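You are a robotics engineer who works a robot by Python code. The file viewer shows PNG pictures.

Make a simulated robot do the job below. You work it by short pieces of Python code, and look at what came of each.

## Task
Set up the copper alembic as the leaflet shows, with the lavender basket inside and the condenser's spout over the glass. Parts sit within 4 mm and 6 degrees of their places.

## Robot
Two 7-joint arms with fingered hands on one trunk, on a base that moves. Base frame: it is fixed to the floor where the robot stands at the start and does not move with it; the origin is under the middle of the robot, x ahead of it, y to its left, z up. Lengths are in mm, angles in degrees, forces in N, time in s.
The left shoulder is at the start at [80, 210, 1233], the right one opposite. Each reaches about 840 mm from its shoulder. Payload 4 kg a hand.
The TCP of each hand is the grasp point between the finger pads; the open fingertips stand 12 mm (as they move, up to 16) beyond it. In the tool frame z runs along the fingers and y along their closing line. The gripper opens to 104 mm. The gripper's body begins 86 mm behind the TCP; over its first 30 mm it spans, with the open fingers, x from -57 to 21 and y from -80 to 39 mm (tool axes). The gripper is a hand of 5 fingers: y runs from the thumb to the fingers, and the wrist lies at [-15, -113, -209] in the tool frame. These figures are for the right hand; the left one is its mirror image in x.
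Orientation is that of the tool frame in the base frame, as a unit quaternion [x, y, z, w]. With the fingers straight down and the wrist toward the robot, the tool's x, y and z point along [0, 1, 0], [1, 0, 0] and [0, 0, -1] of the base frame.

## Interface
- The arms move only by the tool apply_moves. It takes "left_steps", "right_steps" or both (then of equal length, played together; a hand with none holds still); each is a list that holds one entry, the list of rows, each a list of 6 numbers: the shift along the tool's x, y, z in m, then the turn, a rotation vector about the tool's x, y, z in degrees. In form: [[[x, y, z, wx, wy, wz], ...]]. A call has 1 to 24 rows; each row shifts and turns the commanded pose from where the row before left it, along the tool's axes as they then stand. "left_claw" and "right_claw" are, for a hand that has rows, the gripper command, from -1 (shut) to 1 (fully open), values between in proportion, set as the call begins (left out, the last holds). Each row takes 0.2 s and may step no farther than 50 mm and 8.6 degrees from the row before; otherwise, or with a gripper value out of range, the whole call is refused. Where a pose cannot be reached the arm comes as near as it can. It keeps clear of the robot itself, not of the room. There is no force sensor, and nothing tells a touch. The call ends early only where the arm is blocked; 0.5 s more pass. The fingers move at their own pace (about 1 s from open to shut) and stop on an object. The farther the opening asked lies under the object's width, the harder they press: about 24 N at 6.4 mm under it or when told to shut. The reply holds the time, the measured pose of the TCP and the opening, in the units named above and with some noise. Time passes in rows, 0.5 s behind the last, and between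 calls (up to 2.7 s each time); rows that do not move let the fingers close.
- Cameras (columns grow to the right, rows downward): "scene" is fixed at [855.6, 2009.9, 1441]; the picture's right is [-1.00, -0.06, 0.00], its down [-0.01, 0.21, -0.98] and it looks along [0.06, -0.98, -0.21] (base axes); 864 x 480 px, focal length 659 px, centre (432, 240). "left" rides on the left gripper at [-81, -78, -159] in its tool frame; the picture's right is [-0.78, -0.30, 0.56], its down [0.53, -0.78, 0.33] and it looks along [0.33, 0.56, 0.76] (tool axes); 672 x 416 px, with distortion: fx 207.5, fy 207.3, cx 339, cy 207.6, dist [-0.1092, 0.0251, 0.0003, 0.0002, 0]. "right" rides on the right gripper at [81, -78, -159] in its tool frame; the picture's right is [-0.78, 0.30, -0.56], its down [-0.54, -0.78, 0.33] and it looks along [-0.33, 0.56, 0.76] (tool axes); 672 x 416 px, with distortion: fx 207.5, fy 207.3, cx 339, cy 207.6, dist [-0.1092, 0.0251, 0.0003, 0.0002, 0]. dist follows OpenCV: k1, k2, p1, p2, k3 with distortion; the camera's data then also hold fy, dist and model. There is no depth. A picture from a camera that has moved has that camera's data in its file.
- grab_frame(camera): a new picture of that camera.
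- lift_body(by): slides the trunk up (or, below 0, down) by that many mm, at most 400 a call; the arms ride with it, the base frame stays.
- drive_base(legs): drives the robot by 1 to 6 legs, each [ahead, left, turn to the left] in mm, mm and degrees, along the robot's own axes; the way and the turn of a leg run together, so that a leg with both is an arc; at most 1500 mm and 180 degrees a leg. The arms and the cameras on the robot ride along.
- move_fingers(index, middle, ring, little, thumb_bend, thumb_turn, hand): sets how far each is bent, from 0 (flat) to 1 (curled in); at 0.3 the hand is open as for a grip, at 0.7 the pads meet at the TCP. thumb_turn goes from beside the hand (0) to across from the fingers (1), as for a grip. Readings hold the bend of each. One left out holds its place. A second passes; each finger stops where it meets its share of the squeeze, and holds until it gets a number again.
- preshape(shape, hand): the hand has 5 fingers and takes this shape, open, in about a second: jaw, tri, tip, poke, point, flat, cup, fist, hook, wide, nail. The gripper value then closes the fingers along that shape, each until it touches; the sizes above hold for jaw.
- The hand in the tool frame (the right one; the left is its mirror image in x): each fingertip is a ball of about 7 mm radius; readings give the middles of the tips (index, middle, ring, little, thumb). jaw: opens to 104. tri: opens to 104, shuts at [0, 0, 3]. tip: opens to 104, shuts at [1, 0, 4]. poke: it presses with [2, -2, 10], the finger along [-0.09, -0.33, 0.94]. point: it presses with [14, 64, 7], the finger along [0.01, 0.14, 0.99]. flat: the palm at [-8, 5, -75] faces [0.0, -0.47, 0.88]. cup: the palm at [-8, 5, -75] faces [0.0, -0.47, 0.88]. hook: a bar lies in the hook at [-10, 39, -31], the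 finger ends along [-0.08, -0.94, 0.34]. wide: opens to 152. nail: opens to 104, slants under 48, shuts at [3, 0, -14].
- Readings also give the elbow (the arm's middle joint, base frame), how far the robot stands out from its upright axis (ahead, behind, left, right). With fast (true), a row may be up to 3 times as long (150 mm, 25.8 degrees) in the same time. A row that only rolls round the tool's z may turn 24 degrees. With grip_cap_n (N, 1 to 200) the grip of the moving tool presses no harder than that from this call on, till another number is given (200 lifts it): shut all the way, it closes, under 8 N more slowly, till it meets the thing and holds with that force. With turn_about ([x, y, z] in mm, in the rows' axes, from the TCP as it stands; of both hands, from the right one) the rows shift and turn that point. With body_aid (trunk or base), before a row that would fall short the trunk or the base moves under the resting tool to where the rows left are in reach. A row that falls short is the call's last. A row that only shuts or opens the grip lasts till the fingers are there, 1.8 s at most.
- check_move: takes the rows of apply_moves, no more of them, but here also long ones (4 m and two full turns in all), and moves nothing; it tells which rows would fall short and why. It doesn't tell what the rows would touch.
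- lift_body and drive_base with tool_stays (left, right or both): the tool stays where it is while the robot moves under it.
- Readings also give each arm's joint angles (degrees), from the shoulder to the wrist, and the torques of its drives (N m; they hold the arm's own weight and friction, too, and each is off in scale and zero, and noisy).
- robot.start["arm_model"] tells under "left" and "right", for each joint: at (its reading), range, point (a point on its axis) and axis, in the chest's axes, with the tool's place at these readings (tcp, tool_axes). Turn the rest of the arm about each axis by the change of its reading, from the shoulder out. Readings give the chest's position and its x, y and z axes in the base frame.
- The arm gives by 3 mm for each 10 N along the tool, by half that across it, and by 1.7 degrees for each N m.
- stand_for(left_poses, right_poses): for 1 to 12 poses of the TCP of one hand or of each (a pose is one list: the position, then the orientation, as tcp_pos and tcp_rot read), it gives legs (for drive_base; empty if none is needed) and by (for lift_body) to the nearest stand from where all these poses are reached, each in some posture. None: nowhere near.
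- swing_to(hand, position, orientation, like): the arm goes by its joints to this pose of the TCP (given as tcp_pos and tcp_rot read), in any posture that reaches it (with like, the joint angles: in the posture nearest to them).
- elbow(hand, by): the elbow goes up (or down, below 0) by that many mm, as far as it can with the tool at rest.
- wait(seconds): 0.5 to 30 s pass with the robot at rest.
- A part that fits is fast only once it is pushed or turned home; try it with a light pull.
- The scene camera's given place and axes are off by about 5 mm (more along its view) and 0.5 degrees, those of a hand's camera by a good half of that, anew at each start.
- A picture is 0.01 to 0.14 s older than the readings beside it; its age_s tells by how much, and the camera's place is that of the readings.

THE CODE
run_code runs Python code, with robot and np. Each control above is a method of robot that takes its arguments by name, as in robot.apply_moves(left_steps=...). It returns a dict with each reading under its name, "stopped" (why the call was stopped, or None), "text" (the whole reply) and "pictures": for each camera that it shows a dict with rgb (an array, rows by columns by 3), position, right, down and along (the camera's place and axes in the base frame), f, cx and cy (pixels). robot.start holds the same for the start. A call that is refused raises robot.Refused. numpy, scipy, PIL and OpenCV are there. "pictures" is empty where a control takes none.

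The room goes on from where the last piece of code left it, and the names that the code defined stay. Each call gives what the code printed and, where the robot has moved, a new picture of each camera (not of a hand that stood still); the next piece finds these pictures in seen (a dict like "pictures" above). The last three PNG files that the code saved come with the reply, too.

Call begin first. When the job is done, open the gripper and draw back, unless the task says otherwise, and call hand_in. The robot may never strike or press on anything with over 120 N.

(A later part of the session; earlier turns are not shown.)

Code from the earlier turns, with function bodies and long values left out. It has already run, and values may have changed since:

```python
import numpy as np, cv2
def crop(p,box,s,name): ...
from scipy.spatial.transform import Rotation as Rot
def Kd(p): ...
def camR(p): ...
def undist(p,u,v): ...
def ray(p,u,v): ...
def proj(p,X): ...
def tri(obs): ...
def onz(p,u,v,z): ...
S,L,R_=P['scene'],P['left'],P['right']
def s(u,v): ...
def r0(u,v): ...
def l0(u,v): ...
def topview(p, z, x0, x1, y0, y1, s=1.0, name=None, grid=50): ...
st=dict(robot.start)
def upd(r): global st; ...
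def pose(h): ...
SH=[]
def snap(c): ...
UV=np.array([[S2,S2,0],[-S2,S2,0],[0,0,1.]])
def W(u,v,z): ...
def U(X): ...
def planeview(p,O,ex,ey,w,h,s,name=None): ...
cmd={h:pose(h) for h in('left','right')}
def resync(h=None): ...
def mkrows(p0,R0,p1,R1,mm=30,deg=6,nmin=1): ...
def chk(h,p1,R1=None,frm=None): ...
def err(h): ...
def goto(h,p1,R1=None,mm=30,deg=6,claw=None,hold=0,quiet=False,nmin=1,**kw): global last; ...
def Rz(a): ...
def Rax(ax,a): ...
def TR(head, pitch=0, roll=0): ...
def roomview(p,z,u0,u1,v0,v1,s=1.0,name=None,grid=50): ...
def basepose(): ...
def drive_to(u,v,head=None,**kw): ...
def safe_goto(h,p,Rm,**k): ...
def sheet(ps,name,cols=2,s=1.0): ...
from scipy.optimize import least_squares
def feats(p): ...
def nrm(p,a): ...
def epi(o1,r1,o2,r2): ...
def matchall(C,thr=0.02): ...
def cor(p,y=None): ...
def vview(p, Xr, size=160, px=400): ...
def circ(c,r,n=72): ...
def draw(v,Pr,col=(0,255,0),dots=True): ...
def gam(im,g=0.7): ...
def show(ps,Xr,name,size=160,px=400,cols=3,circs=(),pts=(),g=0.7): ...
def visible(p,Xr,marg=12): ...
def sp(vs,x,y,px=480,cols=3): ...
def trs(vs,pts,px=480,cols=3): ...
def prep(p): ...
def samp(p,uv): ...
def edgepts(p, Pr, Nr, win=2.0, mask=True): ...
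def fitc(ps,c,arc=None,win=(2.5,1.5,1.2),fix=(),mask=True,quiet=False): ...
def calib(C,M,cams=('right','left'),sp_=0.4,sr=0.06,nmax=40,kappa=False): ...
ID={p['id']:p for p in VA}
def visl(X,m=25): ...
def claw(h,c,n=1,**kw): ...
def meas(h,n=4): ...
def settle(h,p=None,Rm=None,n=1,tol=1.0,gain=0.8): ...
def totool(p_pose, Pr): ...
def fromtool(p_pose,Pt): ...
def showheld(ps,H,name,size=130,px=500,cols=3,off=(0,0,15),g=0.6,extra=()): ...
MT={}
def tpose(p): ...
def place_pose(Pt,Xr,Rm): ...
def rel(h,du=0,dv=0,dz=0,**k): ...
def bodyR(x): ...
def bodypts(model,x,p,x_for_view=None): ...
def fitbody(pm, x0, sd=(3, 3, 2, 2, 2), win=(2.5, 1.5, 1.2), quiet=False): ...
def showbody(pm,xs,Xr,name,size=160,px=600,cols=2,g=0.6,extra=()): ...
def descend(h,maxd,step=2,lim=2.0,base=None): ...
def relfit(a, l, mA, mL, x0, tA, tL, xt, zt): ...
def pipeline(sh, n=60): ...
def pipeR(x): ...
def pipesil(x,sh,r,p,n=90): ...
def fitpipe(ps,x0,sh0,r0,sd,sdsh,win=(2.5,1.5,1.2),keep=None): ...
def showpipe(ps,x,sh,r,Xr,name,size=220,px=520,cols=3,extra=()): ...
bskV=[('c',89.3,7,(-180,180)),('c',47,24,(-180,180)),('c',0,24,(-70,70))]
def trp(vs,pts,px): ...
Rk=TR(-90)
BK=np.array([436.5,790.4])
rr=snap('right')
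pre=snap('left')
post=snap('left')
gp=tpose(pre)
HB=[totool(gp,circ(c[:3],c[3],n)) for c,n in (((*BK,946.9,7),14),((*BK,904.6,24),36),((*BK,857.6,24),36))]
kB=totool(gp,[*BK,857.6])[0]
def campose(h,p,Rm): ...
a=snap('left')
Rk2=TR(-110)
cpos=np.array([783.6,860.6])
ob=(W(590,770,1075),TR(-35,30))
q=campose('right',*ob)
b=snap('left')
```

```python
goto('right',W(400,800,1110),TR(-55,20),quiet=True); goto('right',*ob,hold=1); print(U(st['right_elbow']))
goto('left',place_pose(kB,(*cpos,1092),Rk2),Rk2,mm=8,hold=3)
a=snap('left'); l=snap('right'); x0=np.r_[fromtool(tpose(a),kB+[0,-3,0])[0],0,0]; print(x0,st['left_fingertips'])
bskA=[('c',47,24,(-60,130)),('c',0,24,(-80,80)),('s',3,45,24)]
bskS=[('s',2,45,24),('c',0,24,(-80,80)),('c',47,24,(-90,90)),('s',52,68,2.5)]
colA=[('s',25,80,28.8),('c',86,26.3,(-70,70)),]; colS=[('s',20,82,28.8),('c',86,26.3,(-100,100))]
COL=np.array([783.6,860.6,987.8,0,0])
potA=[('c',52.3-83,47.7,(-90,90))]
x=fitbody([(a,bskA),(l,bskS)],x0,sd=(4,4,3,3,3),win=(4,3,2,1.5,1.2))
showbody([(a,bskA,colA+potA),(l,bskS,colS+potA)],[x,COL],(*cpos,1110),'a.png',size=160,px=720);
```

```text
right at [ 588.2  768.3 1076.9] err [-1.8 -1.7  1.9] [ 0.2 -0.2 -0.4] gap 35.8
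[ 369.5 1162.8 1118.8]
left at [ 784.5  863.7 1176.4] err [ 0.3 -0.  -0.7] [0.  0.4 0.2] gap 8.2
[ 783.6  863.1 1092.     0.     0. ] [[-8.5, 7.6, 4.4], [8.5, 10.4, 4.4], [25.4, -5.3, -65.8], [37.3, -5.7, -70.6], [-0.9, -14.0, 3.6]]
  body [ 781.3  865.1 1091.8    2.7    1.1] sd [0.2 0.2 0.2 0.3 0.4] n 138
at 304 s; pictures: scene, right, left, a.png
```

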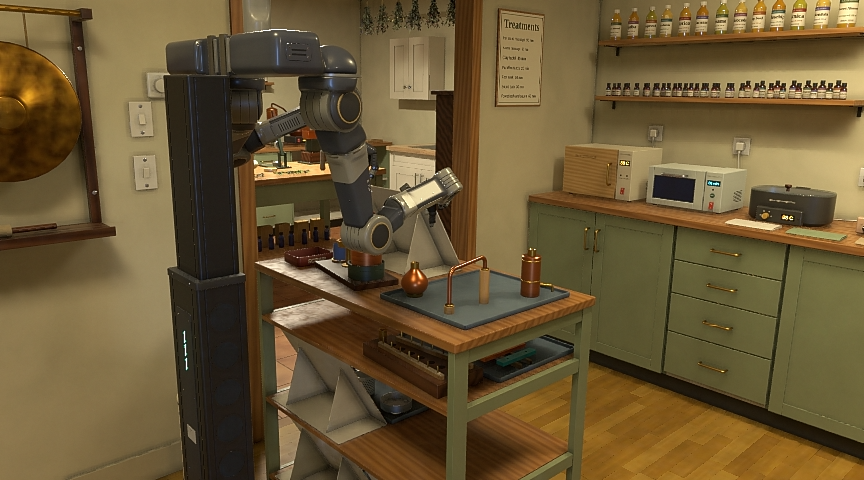

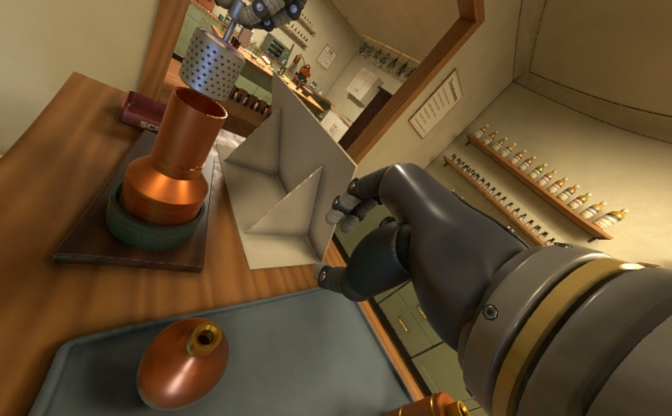

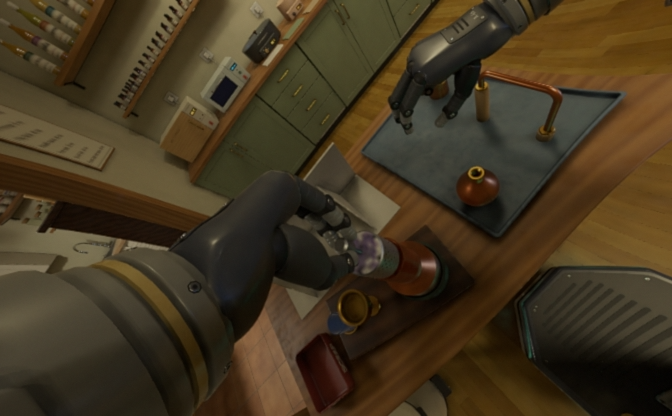

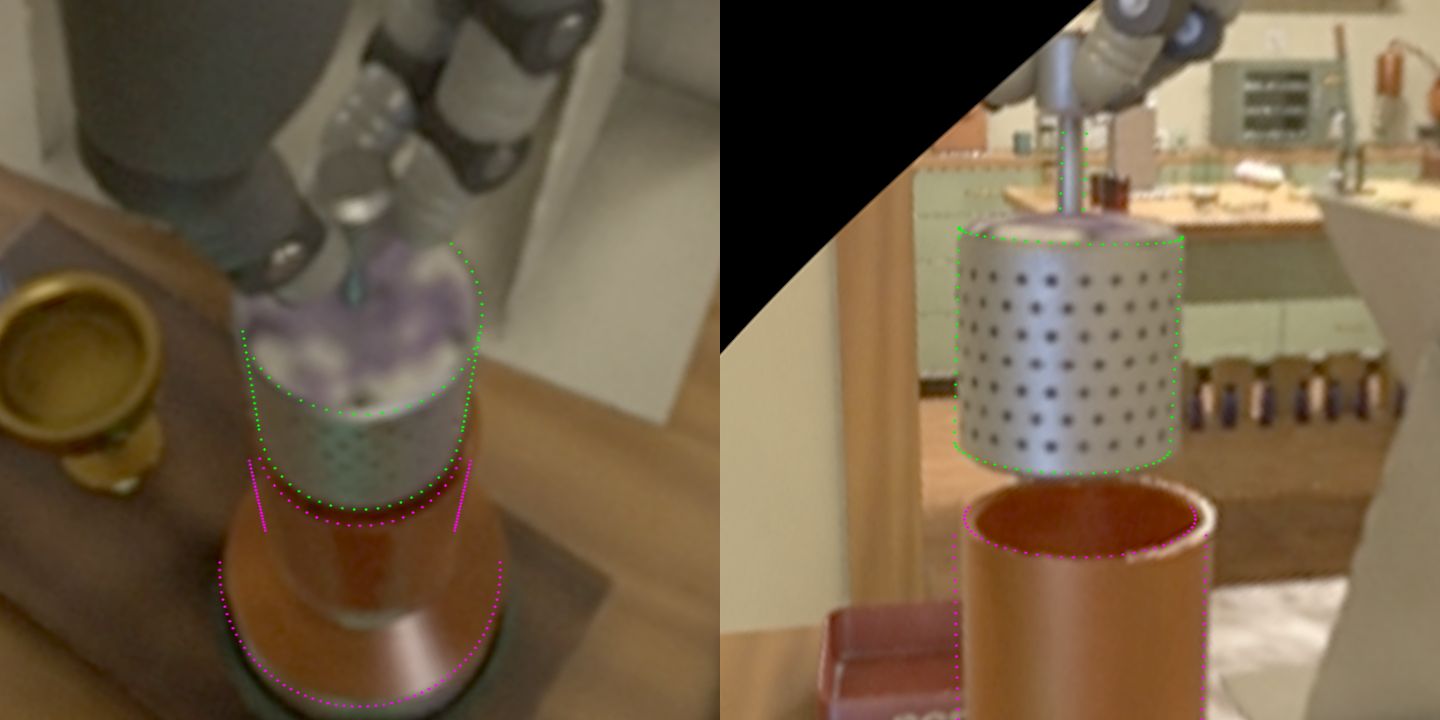

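```python
def relfit(a,l,mA,mL,x0,tA,tL,xt,zt,sd=(4,4,3,3,3)):
    out=[]
    for p,t in ((a,tA),(l,tL)):
        x=fitbody([(p,t)],xt,sd=(1.2,1.2,1.0,.001,.001),quiet=True,win=(3,2,1.5,1.2)); q=dict(cor(p)); q['position']=q['position']-UV@(x[:3]-xt[:3]); print('  cam shift',xt[:3]-x[:3]); out.append(q)
    x=fitbody([(out[0],mA),(out[1],mL)],x0,sd=sd,win=(4,3,2,1.5,1.2))
    print('  offset of held from target',x[:2]-xt[:2],'height over seat',round(x[2]-zt,1),'tilt',x[3:]); return x,out
def correct(h,x,tgt,tilt=1.0,dz=0,**k):
    # move so that body origin x[:3] goes to tgt(u,v) and its tilt is removed
    Rc_=UV@Rot.from_rotvec(-tilt*np.radians([x[3],x[4],0])).as_matrix()@UV.T
    p,Rm=cmd[h]; o=W(*x[:3]); pn=o+Rc_@(p-o)+W(tgt[0]-x[0],tgt[1]-x[1],dz)
    return goto(h,pn,Rc_@Rm,mm=4,deg=1.5,hold=3,**k)
colA2=colA+potA; colS2=colS+potA
x,(a2,l2)=relfit(a,l,bskA,bskS,x,colA2,colS2,COL,1074)
correct('left',x,cpos,dz=-8)
a=snap('left'); l=snap('right')
x,(a2,l2)=relfit(a,l,bskA,bskS,[*cpos,x[2]-8,0,0],colA2,colS2,COL,1074)
showbody([(a2,bskA,colA2),(l2,bskS,colS2)],[x,COL],(*cpos,1100),'a.png',size=160,px=720);
```

```text
cam shift [1.5 1.3 0.1]
  cam shift [-0.7  1.6  0.2]
  body [ 783.   866.2 1090.8    3.     1.1] sd [0.2 0.2 0.2 0.3 0.4] n 133
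  offset of held from target [-0.6  5.6] height over seat 16.8 tilt [3.  1.1]
left at [ 782.7  863.  1169.2] err [-0.4  0.4  0. ] [ 0.   0.1 -0.2] gap 8.2
  cam shift [0.7 0.4 0.3]
  cam shift [-1.2  1.6  0.7]
  body [ 782.9  860.3 1083.    -1.8    0.1] sd [0.3 0.2 0.2 0.2 0.4] n 146
  offset of held from target [-0.7 -0.3] height over seat 9.0 tilt [-1.8  0.1]
at 305 s; pictures: scene, left, a.png
```

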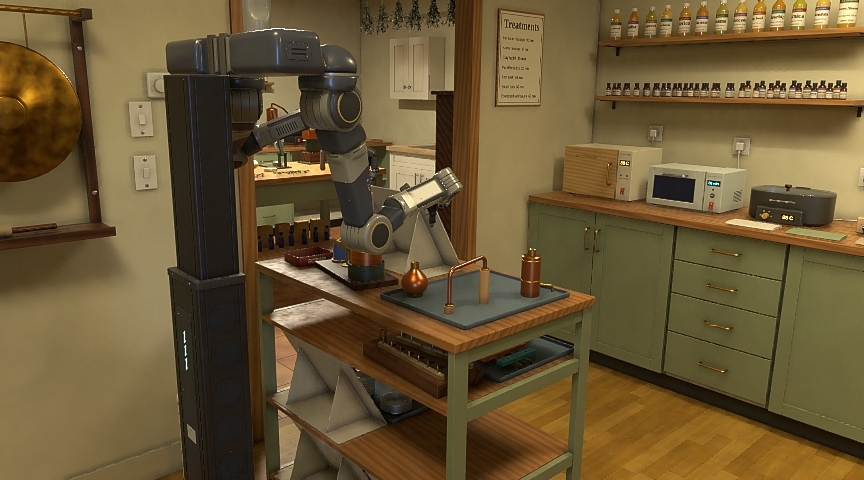

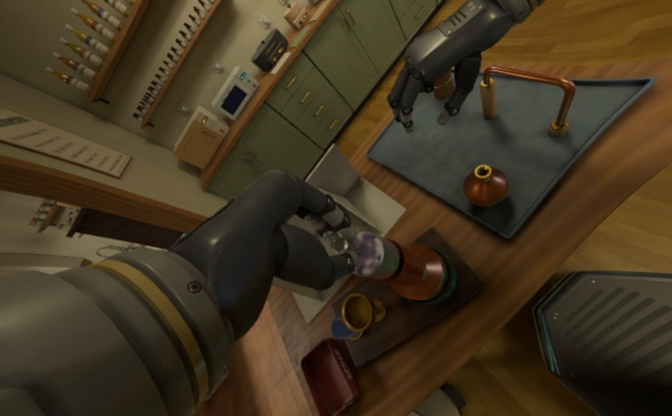

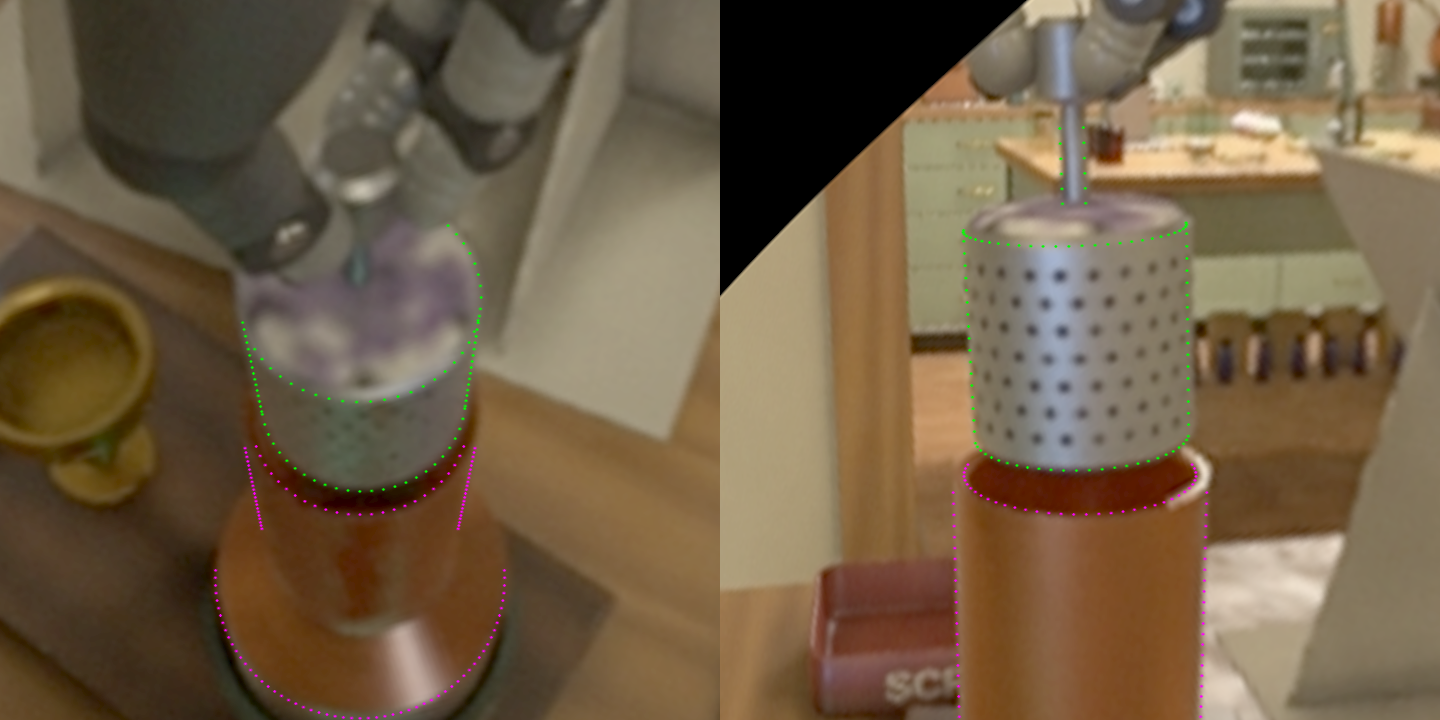

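```python
correct('left',x,cpos+[0,-0.4],tilt=0.9,dz=-4)
a=snap('left'); l=snap('right')
x,(a2,l2)=relfit(a,l,bskA,bskS,[*cpos,x[2]-4,0,0],colA2,colS2,COL,1074)
off=x[:2]-cpos-[0,-0.4]
if np.linalg.norm(off)<1.6 and np.abs(x[3:]).max()<1.5:
    rel('left',-0.6*off[0],-0.6*off[1],0,hold=1)
    descend('left',20,2.5,lim=2.2)
    a=snap('left'); l=snap('right')
    a2,l2=a,l; x[2]-=20
showbody([(a2,bskA[:1],colA2),(l2,bskS[2:],colS2)],[x,COL],(*cpos,1100),'a.png',size=160,px=720);
```

```text
left at [ 783.3  860.7 1164.9] err [-0.4  0.7 -0.3] [ 0.1 -0.  -0.2] gap 8.2
  cam shift [ 2.  -0.   0.5]
  cam shift [-1.1  1.7  0.7]
  body [ 784.5  860.  1078.3   -0.6    0.5] sd [0.3 0.2 0.2 0.3 0.4] n 138
  offset of held from target [ 0.9 -0.6] height over seat 4.3 tilt [-0.6  0.5]
left at [ 783.1  860.5 1164.8] err [ 0.   0.4 -0.4] [ 0.1 -0.  -0.2] gap 8.2
  d=2.5 z=1161.6 err [ 0.7  0.3 -1.1] [ 0.1 -0.  -0.2] tq 8.36 1.97 0.89 gap 8.2
  d=5.0 z=1158.8 err [-0.8  0.5 -1.4] [0.  0.2 0. ] tq 8.68 2.46 0.86 gap 8.2
  d=7.5 z=1156.1 err [-0.1  0.7 -1.6] [0.  0.2 0. ] tq 8.28 2.24 0.88 gap 8.2
  d=10.0 z=1153.5 err [ 1.3  0.9 -1.7] [-0.1  0.2  0. ] tq 7.87 2.54 0.86 gap 8.2
  d=12.5 z=1151.7 err [ 0.2 -0.8 -1. ] [-0.1  0.2  0. ] tq 8.12 2.06 0.85 gap 8.2
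  d=15.0 z=1149.0 err [-0.4  0.3 -1.2] [-0.1  0.2  0. ] tq 8.22 2.86 0.87 gap 8.2
  d=17.5 z=1147.4 err [ 0.1 -0.6 -0.3] [ 0.   0.1 -0.1] tq 8.03 2.45 0.8 gap 8.2
  d=20.0 z=1143.5 err [-0.4 -0.4 -1.7] [ 0.   0.1 -0.1] tq 8.05 2.51 0.87 gap 8.2
at 312 s; pictures: scene, left, a.png
```

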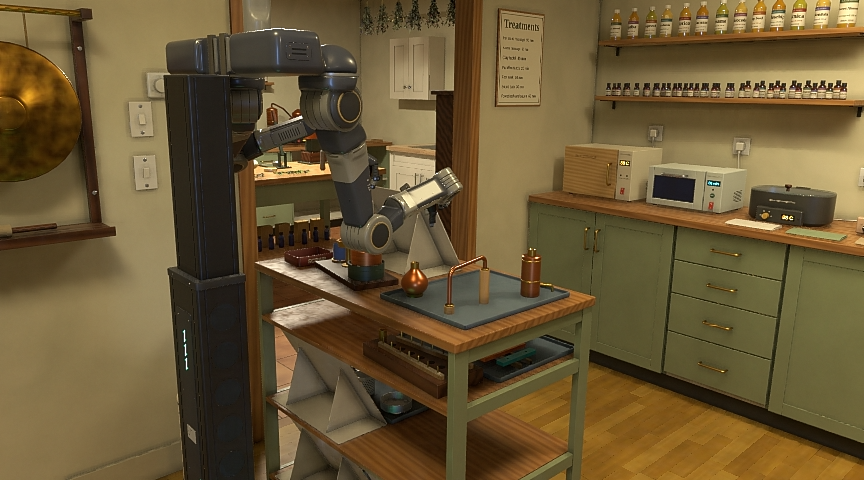

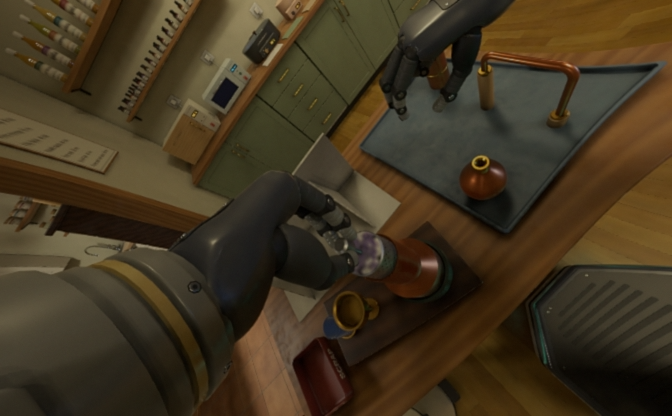

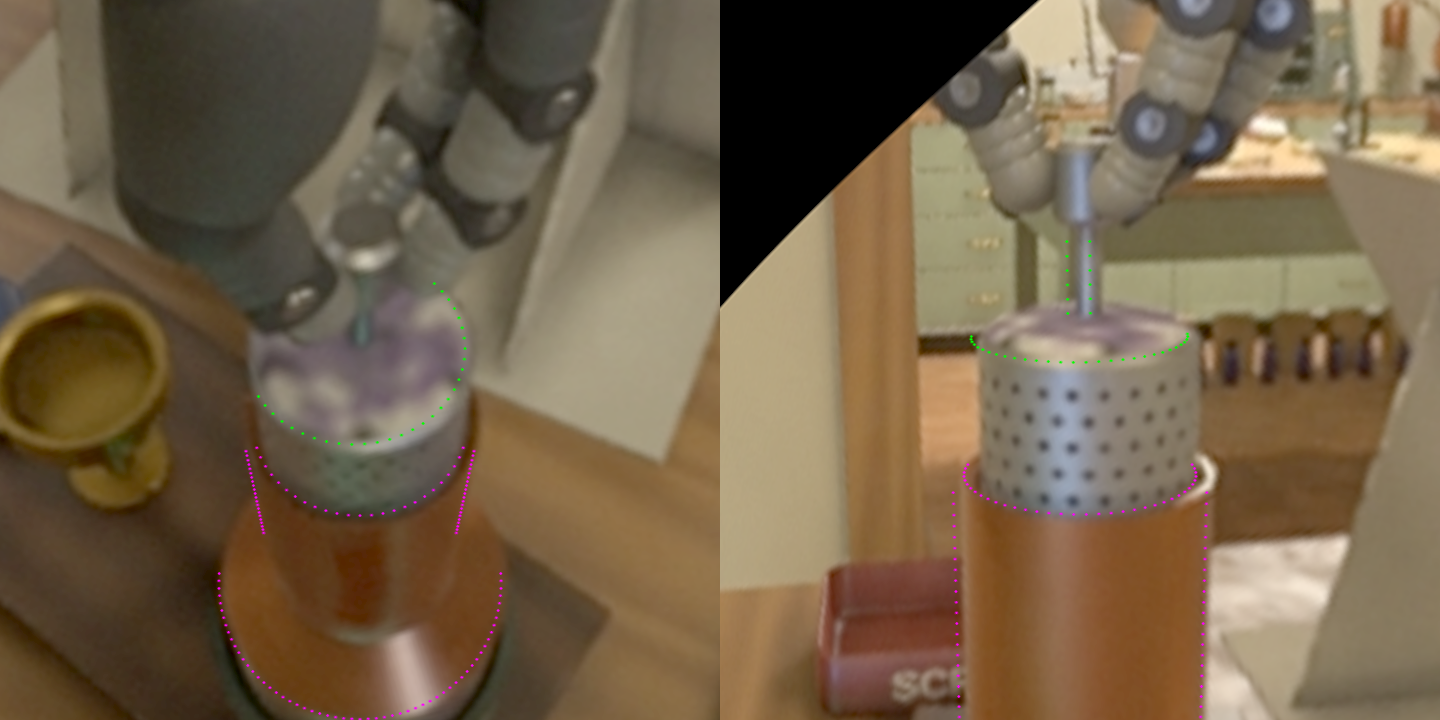

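```python
hit=descend('left',44,4,lim=2.2,base=-1.1)
if not hit: hit=descend('left',20,1.5,lim=2.2,base=-1.1)
a=snap('left'); l=snap('right')
show([a,l],(*cpos,1085),'a.png',120,700,cols=2,circs=[(*cpos,1074,26.3)],g=0.6);
```

```text
d=4.0 z=1139.5 err [-0.3 -0.1 -1.7] [ 0.   0.1 -0.1] tq 7.84 2.57 0.97 gap 8.2
  d=8.0 z=1135.7 err [-0.1 -0.7 -1.5] [ 0.   0.1 -0.1] tq 8.02 2.25 0.84 gap 8.2
  d=12.0 z=1131.5 err [-0.6  0.2 -1.7] [ 0.   0.1 -0.1] tq 7.89 3.36 0.88 gap 8.2
  d=16.0 z=1128.0 err [ 1.   0.1 -1.2] [ 0.   0.1 -0.1] tq 8.58 2.74 0.77 gap 8.2
  d=20.0 z=1124.7 err [-0.8  0.8 -0.5] [-0.1  0.1 -0.1] tq 8.03 2.45 0.9 gap 8.2
  d=24.0 z=1119.7 err [ 0.   0.7 -1.5] [ 0.   0.1 -0.1] tq 9.11 2.8 0.86 gap 8.2
  d=28.0 z=1116.7 err [ 1.   0.1 -0.5] [-0.   0.3 -0.1] tq 7.95 2.42 0.87 gap 8.2
  d=32.0 z=1112.2 err [ 0.5 -0.4 -1. ] [-0.   0.3 -0.1] tq 7.89 2.57 0.87 gap 8.2
  d=36.0 z=1108.3 err [-0.4  0.9 -0.9] [-0.   0.3 -0.1] tq 7.73 3.46 0.74 gap 8.2
  d=40.0 z=1104.1 err [ 0.5  0.6 -1.1] [-0.1  0.2 -0.1] tq 7.43 2.76 0.78 gap 8.2
  d=44.0 z=1098.8 err [-0.4  0.1 -2.4] [ 0.   0.2 -0.1] tq 7.48 3.56 0.78 gap 8.2
  d=1.5 z=1098.0 err [-0.1 -1.3 -1.7] [ 0.   0.2 -0.1] tq 7.52 3.05 0.93 gap 8.2
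  d=3.0 z=1097.9 err [-0.1 -0.  -0.3] [-0.1  0.1 -0.1] tq 7.61 3.28 0.89 gap 8.2
  d=4.5 z=1095.7 err [-0.5  0.5 -1. ] [-0.1  0.1 -0.1] tq 7.61 3.31 0.79 gap 8.2
  d=6.0 z=1095.1 err [ 0.3  0.4 -0.1] [-0.1  0.1 -0.1] tq 7.67 3.03 0.84 gap 8.2
  d=7.5 z=1093.3 err [ 0.5  0.6 -0.4] [-0.1  0.1 -0.1] tq 7.44 3.13 0.82 gap 8.2
  d=9.0 z=1090.9 err [ 0.1 -1.8 -1.3] [-0.1  0.3  0. ] tq 7.73 3.12 0.77 gap 8.2
  d=10.5 z=1088.8 err [-0.9 -0.4 -1.9] [-0.1  0.3  0. ] tq 8.31 3.14 0.88 gap 8.2
  d=12.0 z=1089.0 err [-0.4 -0.1 -0.2] [-0.1  0.1 -0.1] tq 7.56 2.79 0.57 gap 8.2
  d=13.5 z=1088.5 err [ 0.1 -0.4  0.8] [-0.1  0.1 -0.1] tq 6.98 2.56 0.56 gap 8.2
  d=15.0 z=1088.1 err [-0.1 -0.4  1.9] [-0.2  0.  -0.1] tq 6.77 2.26 0.31 gap 8.2
at 324 s; pictures: scene, left, a.png
```

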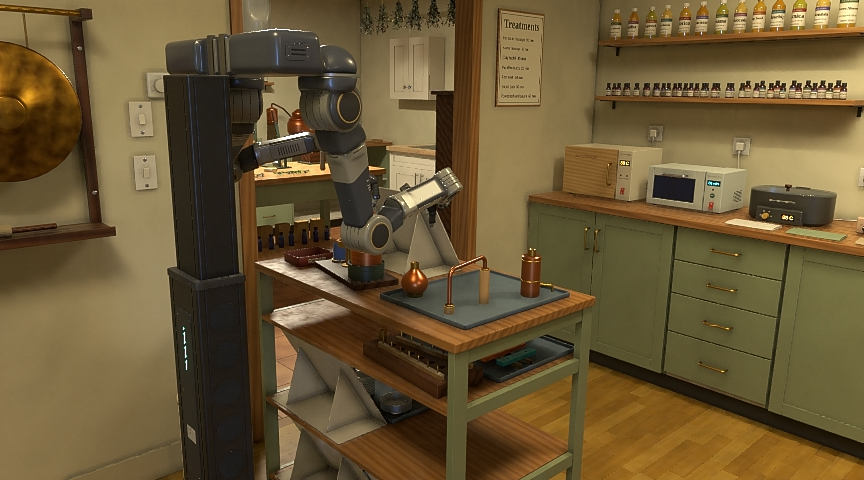

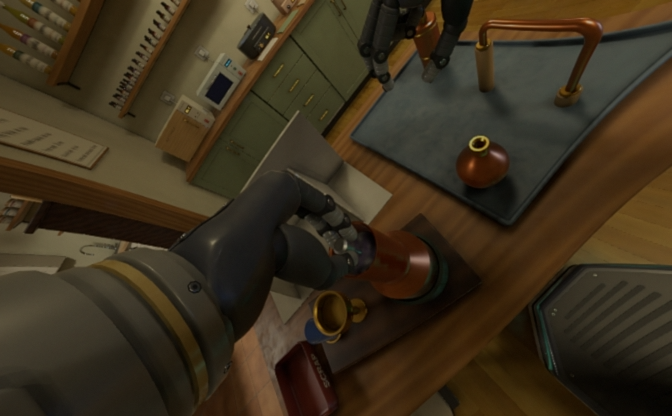

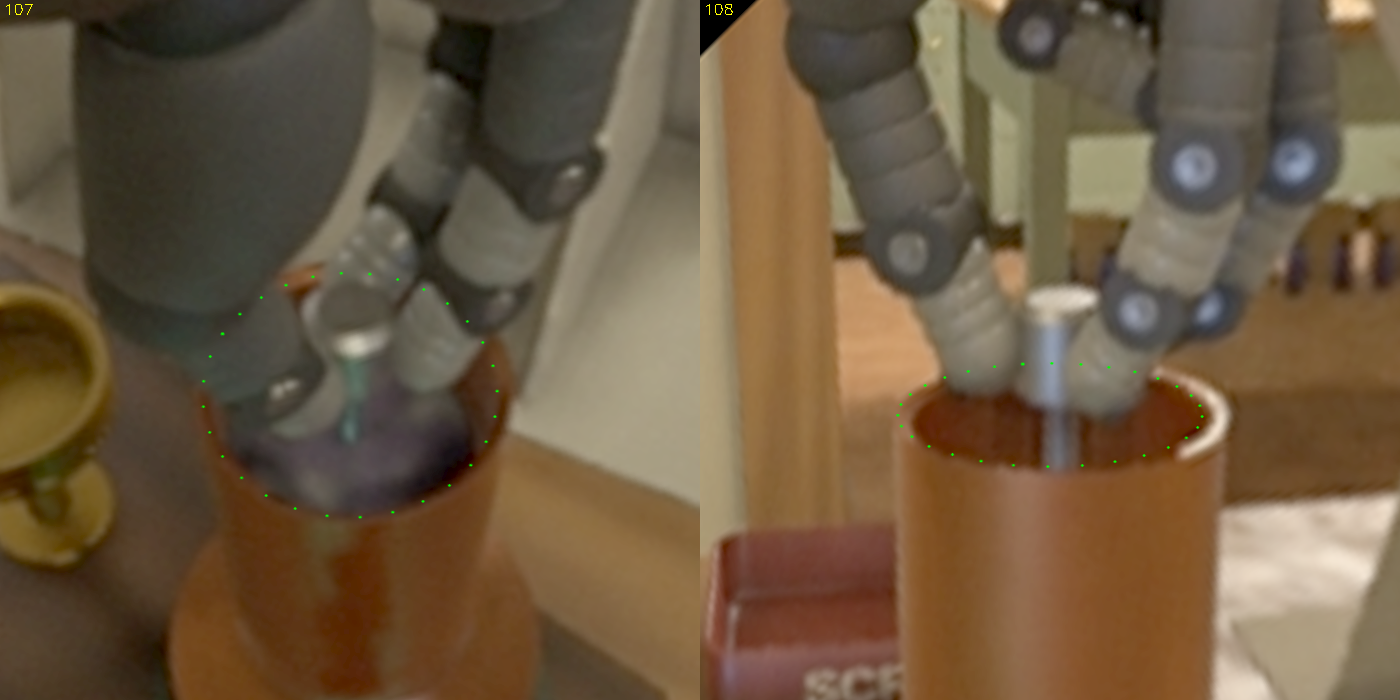

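```python
rel('left',0,0,2.2,hold=1)
claw('left',-0.55,n=2)
rel('left',0,0,30,mm=6,hold=2); a=snap('left')
goto('left',cmd['left'][0]+W(20,0,50),TR(-110),hold=2); b=snap('left'); l=snap('right')
vs=show([a,b,l],(*cpos,1075),'a.png',120,520,cols=3,circs=[(*cpos,1074,26.3),(*cpos,1092,7)],g=0.6)
# head model on the tray
HD=np.array([575.0,840.2])
hv=[p for p in SH if p['id'] in (64,66,72,80,88)]; print([(p['id'],p['cam']) for p in hv])
vs2=show([SH[80],SH[88],l2 if False else SH[70]],(*HD,905),'b.png',130,520,cols=3,circs=[(*HD,953.4,12.5),(*HD,935,12.5),(*HD,893,36),(*HD,857.4,24.3),(*HD,869,24.3)],g=0.6)
crop(S,(395,255,435,302),16,'c.png')
```

```text
left at [ 782.8  859.3 1088.4] err [-0.3 -0.7  0. ] [-0.1  0.1 -0.1] gap 8.2
claw -0.55 gap 23.6 [[-8.9, 19.8, 4.0], [8.1, 18.6, 4.3], [25.5, -7.2, -57.2], [37.1, -7.8, -61.8], [0.1, -19.7, 3.1]]
left at [ 783.3  860.6 1117.7] err [ 0.1  0.6 -0.7] [ 0.   0.2 -0.1] gap 23.6
left at [ 803.6  859.3 1166.4] err [ 0.5 -0.7 -2. ] [-0.2  0.3 -0.1] gap 23.6
[(64, 'right'), (66, 'right'), (72, 'right'), (80, 'left'), (88, 'left')]
at 329 s; pictures: scene, left, a.png, b.png, c.png
```

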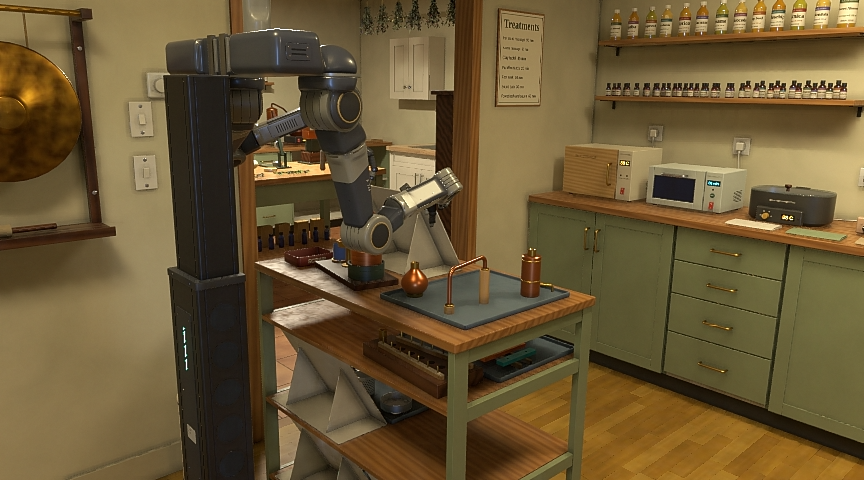

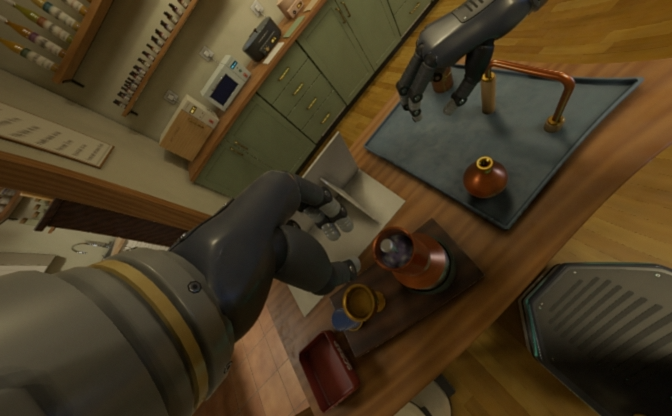

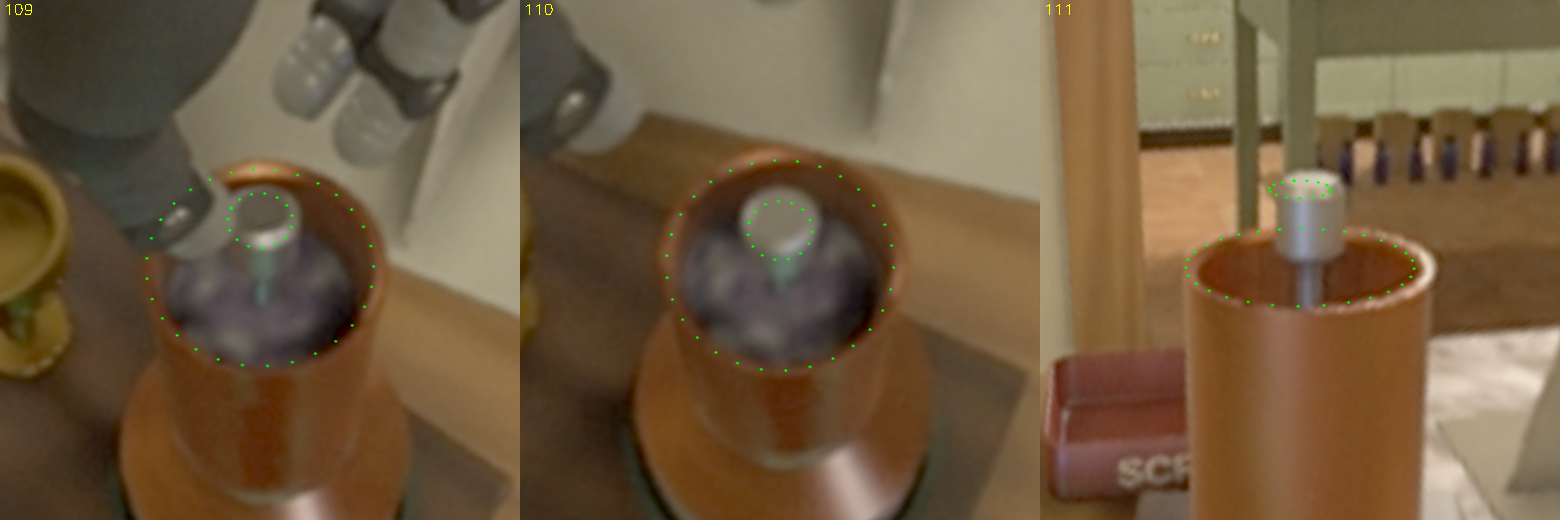

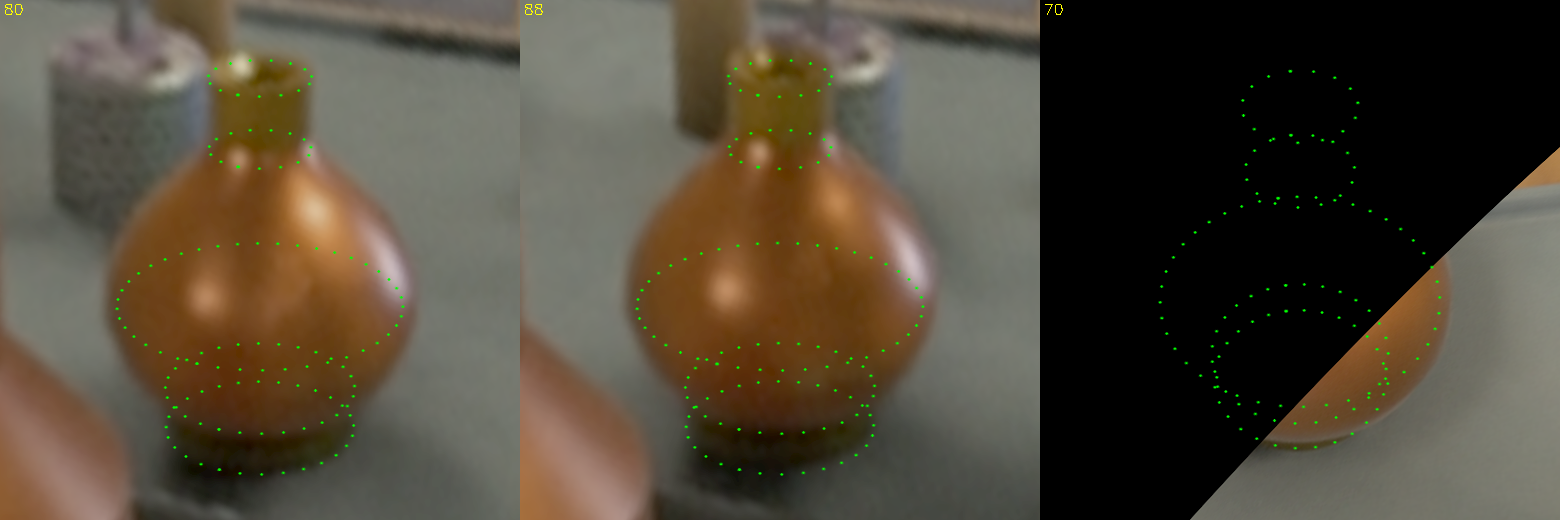

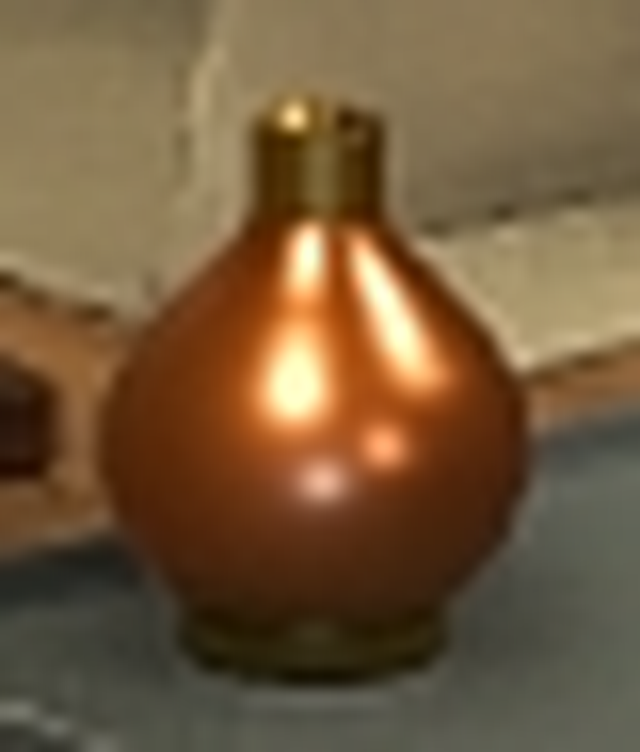

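```python
goto('right',W(420,780,1110),TR(-55,20),quiet=True); goto('right',W(300,760,1090),TR(-55,25),quiet=True)
claw('left',-0.1,n=1)
Rh=TR(-105)
goto('left',W(700,850,1170),Rh,quiet=True); goto('left',W(*HD,1120),Rh,quiet=True)
goto('left',W(*HD,1030),Rh,mm=20,hold=2); settle('left'); a=snap('left')
goto('left',W(*HD,980),Rh,mm=12,hold=2); b=snap('left'); l=snap('right'); print(U(st['left_elbow']))
def revsil(prof,x,p):
    # silhouette points of a surface of revolution prof=(h,r) arrays
    h,r=prof; o=bodyR(x).T@(U(p['position'])-x[:3]); a0=np.arctan2(o[1],o[0]); D=np.hypot(o[0],o[1]); dr=np.gradient(r,h)
    c=(r+dr*(o[2]-h))/D; ok=np.abs(c)<0.97; return h[ok],r[ok],a0,np.arccos(c[ok]),dr[ok]
_bp=bodypts
def bodypts(model,x,p):
    A=[];B=[]; rest=[m for m in model if m[0]!='r']
    if rest: a_,b_=_bp(rest,x,p); A.append(a_);B.append(b_)
    for m in model:
        if m[0]=='r':
            h,r,a0,dt,dr=revsil(m[1],np.array(x,float),p)
            for sg in (m[2] if len(m)>2 else (1,-1)):
                t=a0+sg*dt; q=np.stack([r*np.cos(t),r*np.sin(t),h],1)
                nrm_=np.stack([np.cos(t),np.sin(t),-dr],1); o=bodyR(x).T@(U(p['position'])-np.array(x[:3])); tg=np.cross(nrm_,q-o); tg/=np.linalg.norm(tg,axis=1,keepdims=True)
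                A.append(q);B.append(q+0.3*tg)
    return np.vstack(A),np.vstack(B)
from scipy.interpolate import CubicSpline
hk=np.array([13,24,36,48,60,70,79.]); rk=np.array([27.5,35,38.3,36,29,20,12.8])
def mkprof(rk): h=np.linspace(13,78,66); return (h,CubicSpline(hk,rk,bc_type='natural')(h))
hv=[cor(p) for p in (SH[80],SH[88],SH[74],ID[35],ID[37],ID[24],ID[14],ID[25],l)]
xh=np.array([*HD,857.4,0,0])
for w in (4,3,2,1.5):
    D=[]
    for p in hv:
        h,r,a0,dt,dr=revsil(mkprof(rk),xh,p); A,B=bodypts([('r',mkprof(rk))],xh,p); e,n,ok=edgepts(p,A+xh[:3],B+xh[:3],w,False)
        D.append((p,np.r_[h,h][ok],np.r_[a0+dt,a0-dt][ok],e[ok],n[ok]))
    def res(z):
        cs=CubicSpline(hk,z[:7],bc_type='natural'); out=[]
        for p,h,t,e,n in D:
            q=np.stack([cs(h)*np.cos(t)+z[7],cs(h)*np.sin(t)+z[8],h+857.4],1); out.append(np.sum((proj(p,q@UV.T)-e)*n,1))
        return np.concatenate(out+[(z[:7]-rk)*0.1])
    s=least_squares(res,np.r_[rk,xh[:2]],loss='cauchy',f_scale=0.3); rk=s.x[:7]; xh[:2]=s.x[7:]
print(rk,xh); hprof=mkprof(rk)
hM=[('r',hprof),('c',96.5,12.4,(-180,180)),('s',81,95,12.3),('c',0,24.3,(-90,90)),('s',1,11,24.3)]
showbody([(a,hM),(b,hM),(l,hM),(SH[88],hM)],[xh],(*HD,915),'a.png',size=140,px=450,cols=4);
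```

```text
claw -0.1 gap 46.3 [[-9.5, 31.1, 4.5], [8.4, 30.2, 4.2], [25.6, -7.5, -54.9], [37.1, -7.8, -61.8], [0.2, -31.3, 2.9]]
left at [ 574.8  840.1 1029.8] err [-0.2 -0.1 -0.2] [ 0.1  0.  -0.2] gap 46.6
left settled err [-0.2 -0.1 -0.2] [ 0.1  0.  -0.2]
left at [574.4 839.4 977.6] err [-0.6 -0.8 -2.4] [ 0.1  0.  -0.2] gap 46.6
[ 894.8 1073.8 1199.3]
[28.  35.2 38.9 36.3 30.2 19.2 10.7] [574.6 840.2 857.4   0.    0. ]
at 340 s; pictures: scene, right, left, a.png
```

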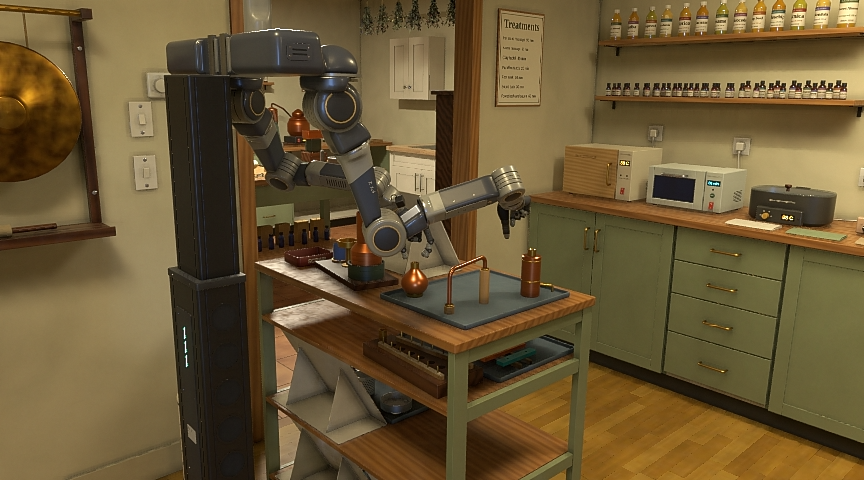

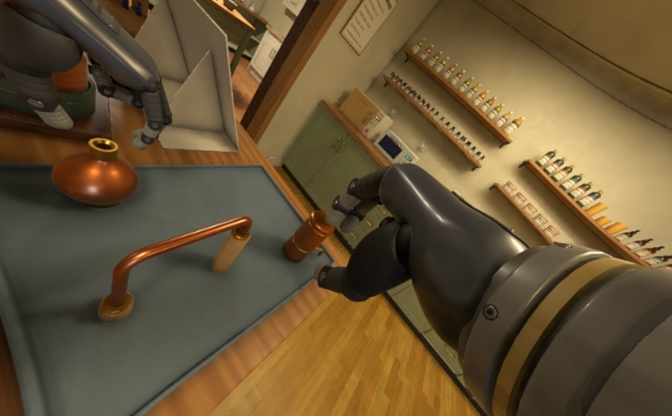

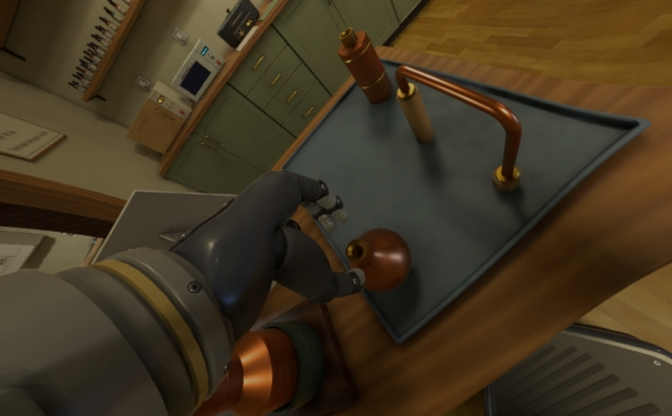

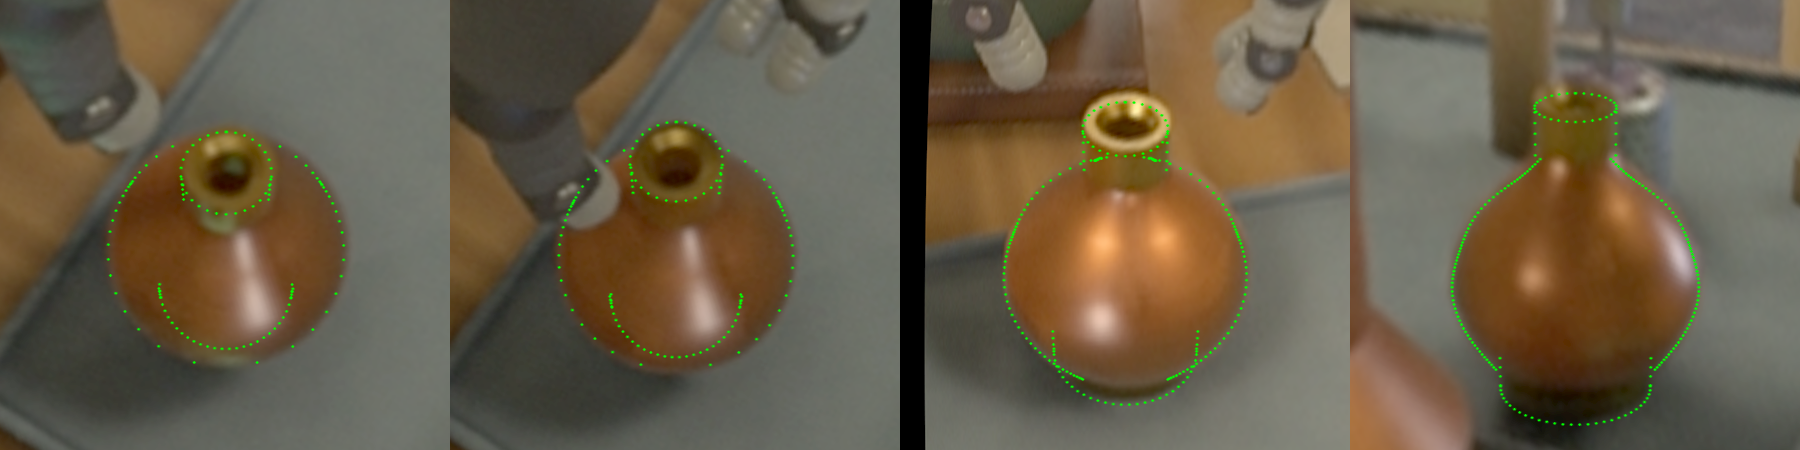

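```python
HD=np.array([574.7,840.2])
goto('left',place_pose([0,-0.5,0],(*HD,951),Rh),Rh,mm=6,hold=2); pre=snap('left')
claw('left',-1,grip_cap_n=14); r=claw('left',-1,n=3); post=snap('left')
rel('left',0,0,10,mm=3,hold=2); a=snap('left'); l=snap('right'); print(st['left_fingertips'])
gp=tpose(pre); hB=totool(gp,[*HD,857.4])[0]; print(hB)
hA=[('r',hprof),('c',96.5,12.4,(-180,180))]
x0=np.r_[fromtool(tpose(a),hB)[0],0,0]; print(x0); x=fitbody([(a,hA),(l,hM)],x0)
showbody([(pre,None,hA),(post,None,hA),(a,hA),(l,hM)],[x,[*HD,857.4,0,0]],(*HD,920),'a.png',size=140,px=450,cols=4);
```

```text
left at [572.8 841.  949.9] err [-1.7  1.2 -1.1] [ 0.1  0.  -0. ] gap 46.6
claw -1 gap 16.6 [[-9.2, 13.0, 4.2], [8.6, 14.1, 3.5], [25.3, -6.8, -60.2], [36.4, -7.9, -67.2], [-0.2, -18.5, 3.2]]
claw -1 gap 16.6 [[-9.2, 13.0, 4.2], [8.6, 14.1, 3.5], [25.9, -4.9, -64.5], [37.6, -6.6, -70.6], [-0.2, -18.5, 3.2]]
left at [574.9 838.6 960.2] err [ 0.4 -1.2 -0.8] [ 0.1  0.  -0.2] gap 15.4
[[-9.2, 13.0, 4.2], [9.7, 14.0, 4.1], [25.0, -4.3, -64.7], [37.6, -6.6, -70.6], [0.1, -18.4, 3.2]]
[ 2.1 -0.5 92.3]
[576.  840.3 868.8   0.    0. ]
  body [575.4 839.6 867.9   1.3   0.7] sd [0.3 0.2 0.3 0.2 0.3] n 206
at 346 s; pictures: scene, left, a.png
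```

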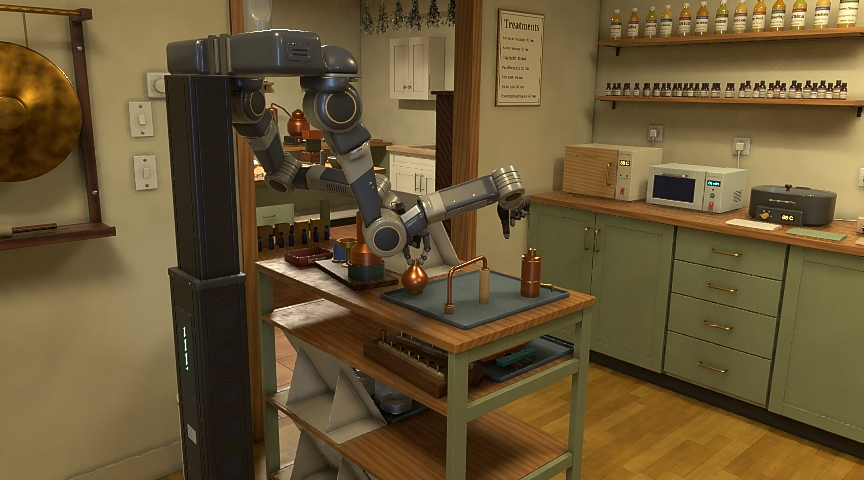

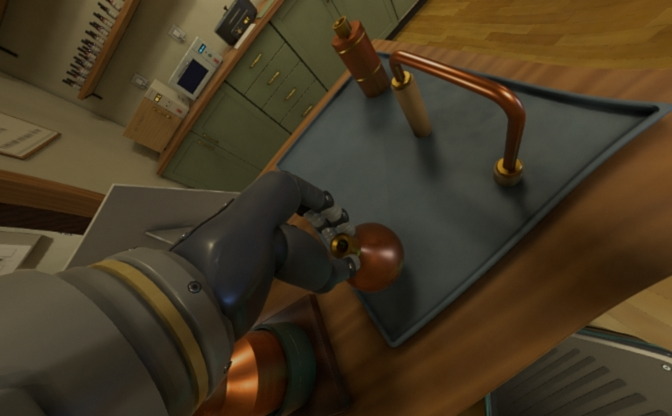

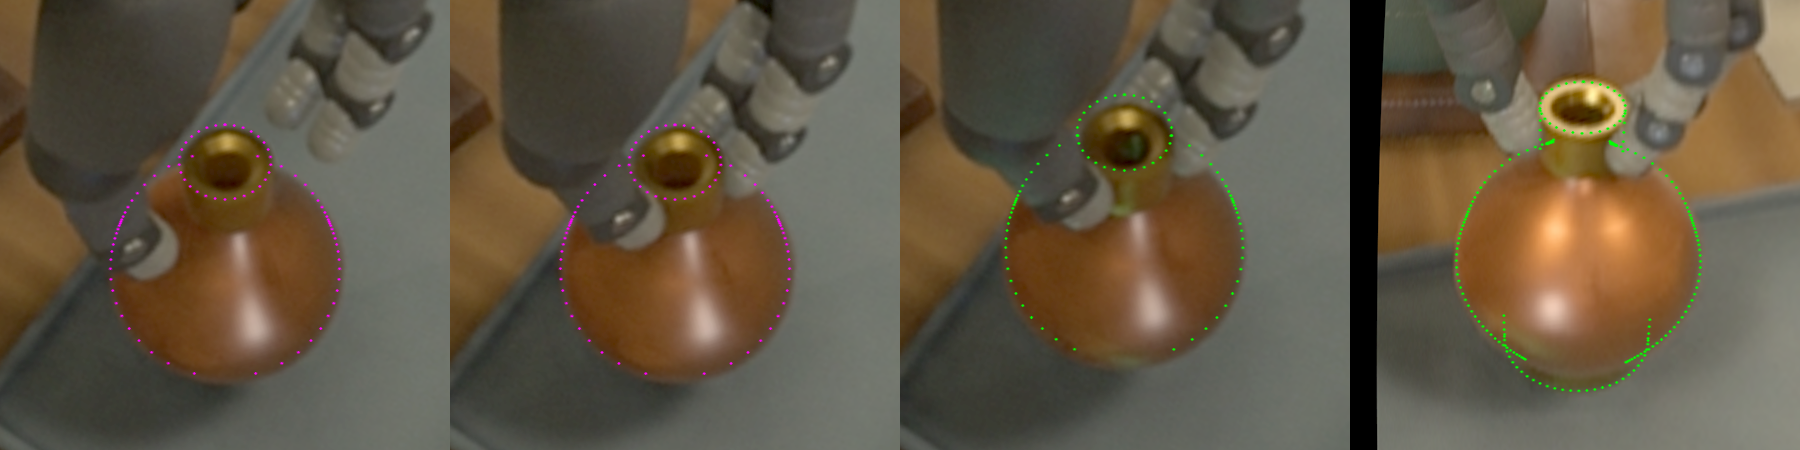

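```python
goto('left',W(575,840,1222),mm=25,quiet=True)
goto('left',place_pose(hB,(*cpos,1125),Rk2),Rk2,mm=25,hold=2); settle('left')
ob2=(W(590,770,1105),TR(-33,32))
goto('right',W(420,790,1120),TR(-50,25),quiet=True); goto('right',*ob2,hold=1)
goto('left',place_pose(hB,(*cpos,1102),Rk2),Rk2,mm=8,hold=3)
a=snap('left'); l=snap('right'); x0=np.r_[fromtool(tpose(a),hB)[0],1,0.5]; print(x0,st['left_fingertips'])
hS=[('r',hprof),('c',0,24,(-90,90)),('s',1,11,24.3),('c',12,26,(-70,70))]
hA=[('r',hprof),('c',96.5,12.0,(-180,180))]
colA3=[('s',25,60,28.8)]+potA
x,(a2,l2)=relfit(a,l,hA,hS,x0,colA3,colS2,COL,1074)
showbody([(a2,hA,colA3),(l2,hS,colS2)],[x,COL],(*cpos,1125),'a.png',size=170,px=720);
```

```text
left at [ 782.4  860.5 1216.1] err [ 0.9 -0.4 -1.2] [-0.1  0.3 -0.3] gap 16.0
left settled err [ 0.3 -0.2 -0.8] [ 0.2 -0.1  0.2]
right at [ 588.6  768.8 1105.8] err [-1.4 -1.2  0.8] [ 0.1 -0.1 -0. ] gap 35.8
left at [ 781.6  860.  1193.8] err [ 0.1 -0.9 -0.5] [0.3 0.1 0.2] gap 16.1
[ 782.   861.3 1101.2    1.     0.5] [[-7.8, 13.3, 3.4], [9.7, 14.0, 4.1], [25.0, -4.3, -64.7], [37.6, -6.6, -70.6], [-0.4, -18.3, 2.9]]
  cam shift [ 2.6  0.2 -0.2]
  cam shift [ 0.3  0.5 -0.6]
  body [ 781.2  862.6 1099.4    1.2    1.6] sd [0.3 0.2 0.1 0.2 0.3] n 221
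  offset of held from target [-2.4  2. ] height over seat 25.4 tilt [1.2 1.6]
at 358 s; pictures: scene, right, left, a.png
```

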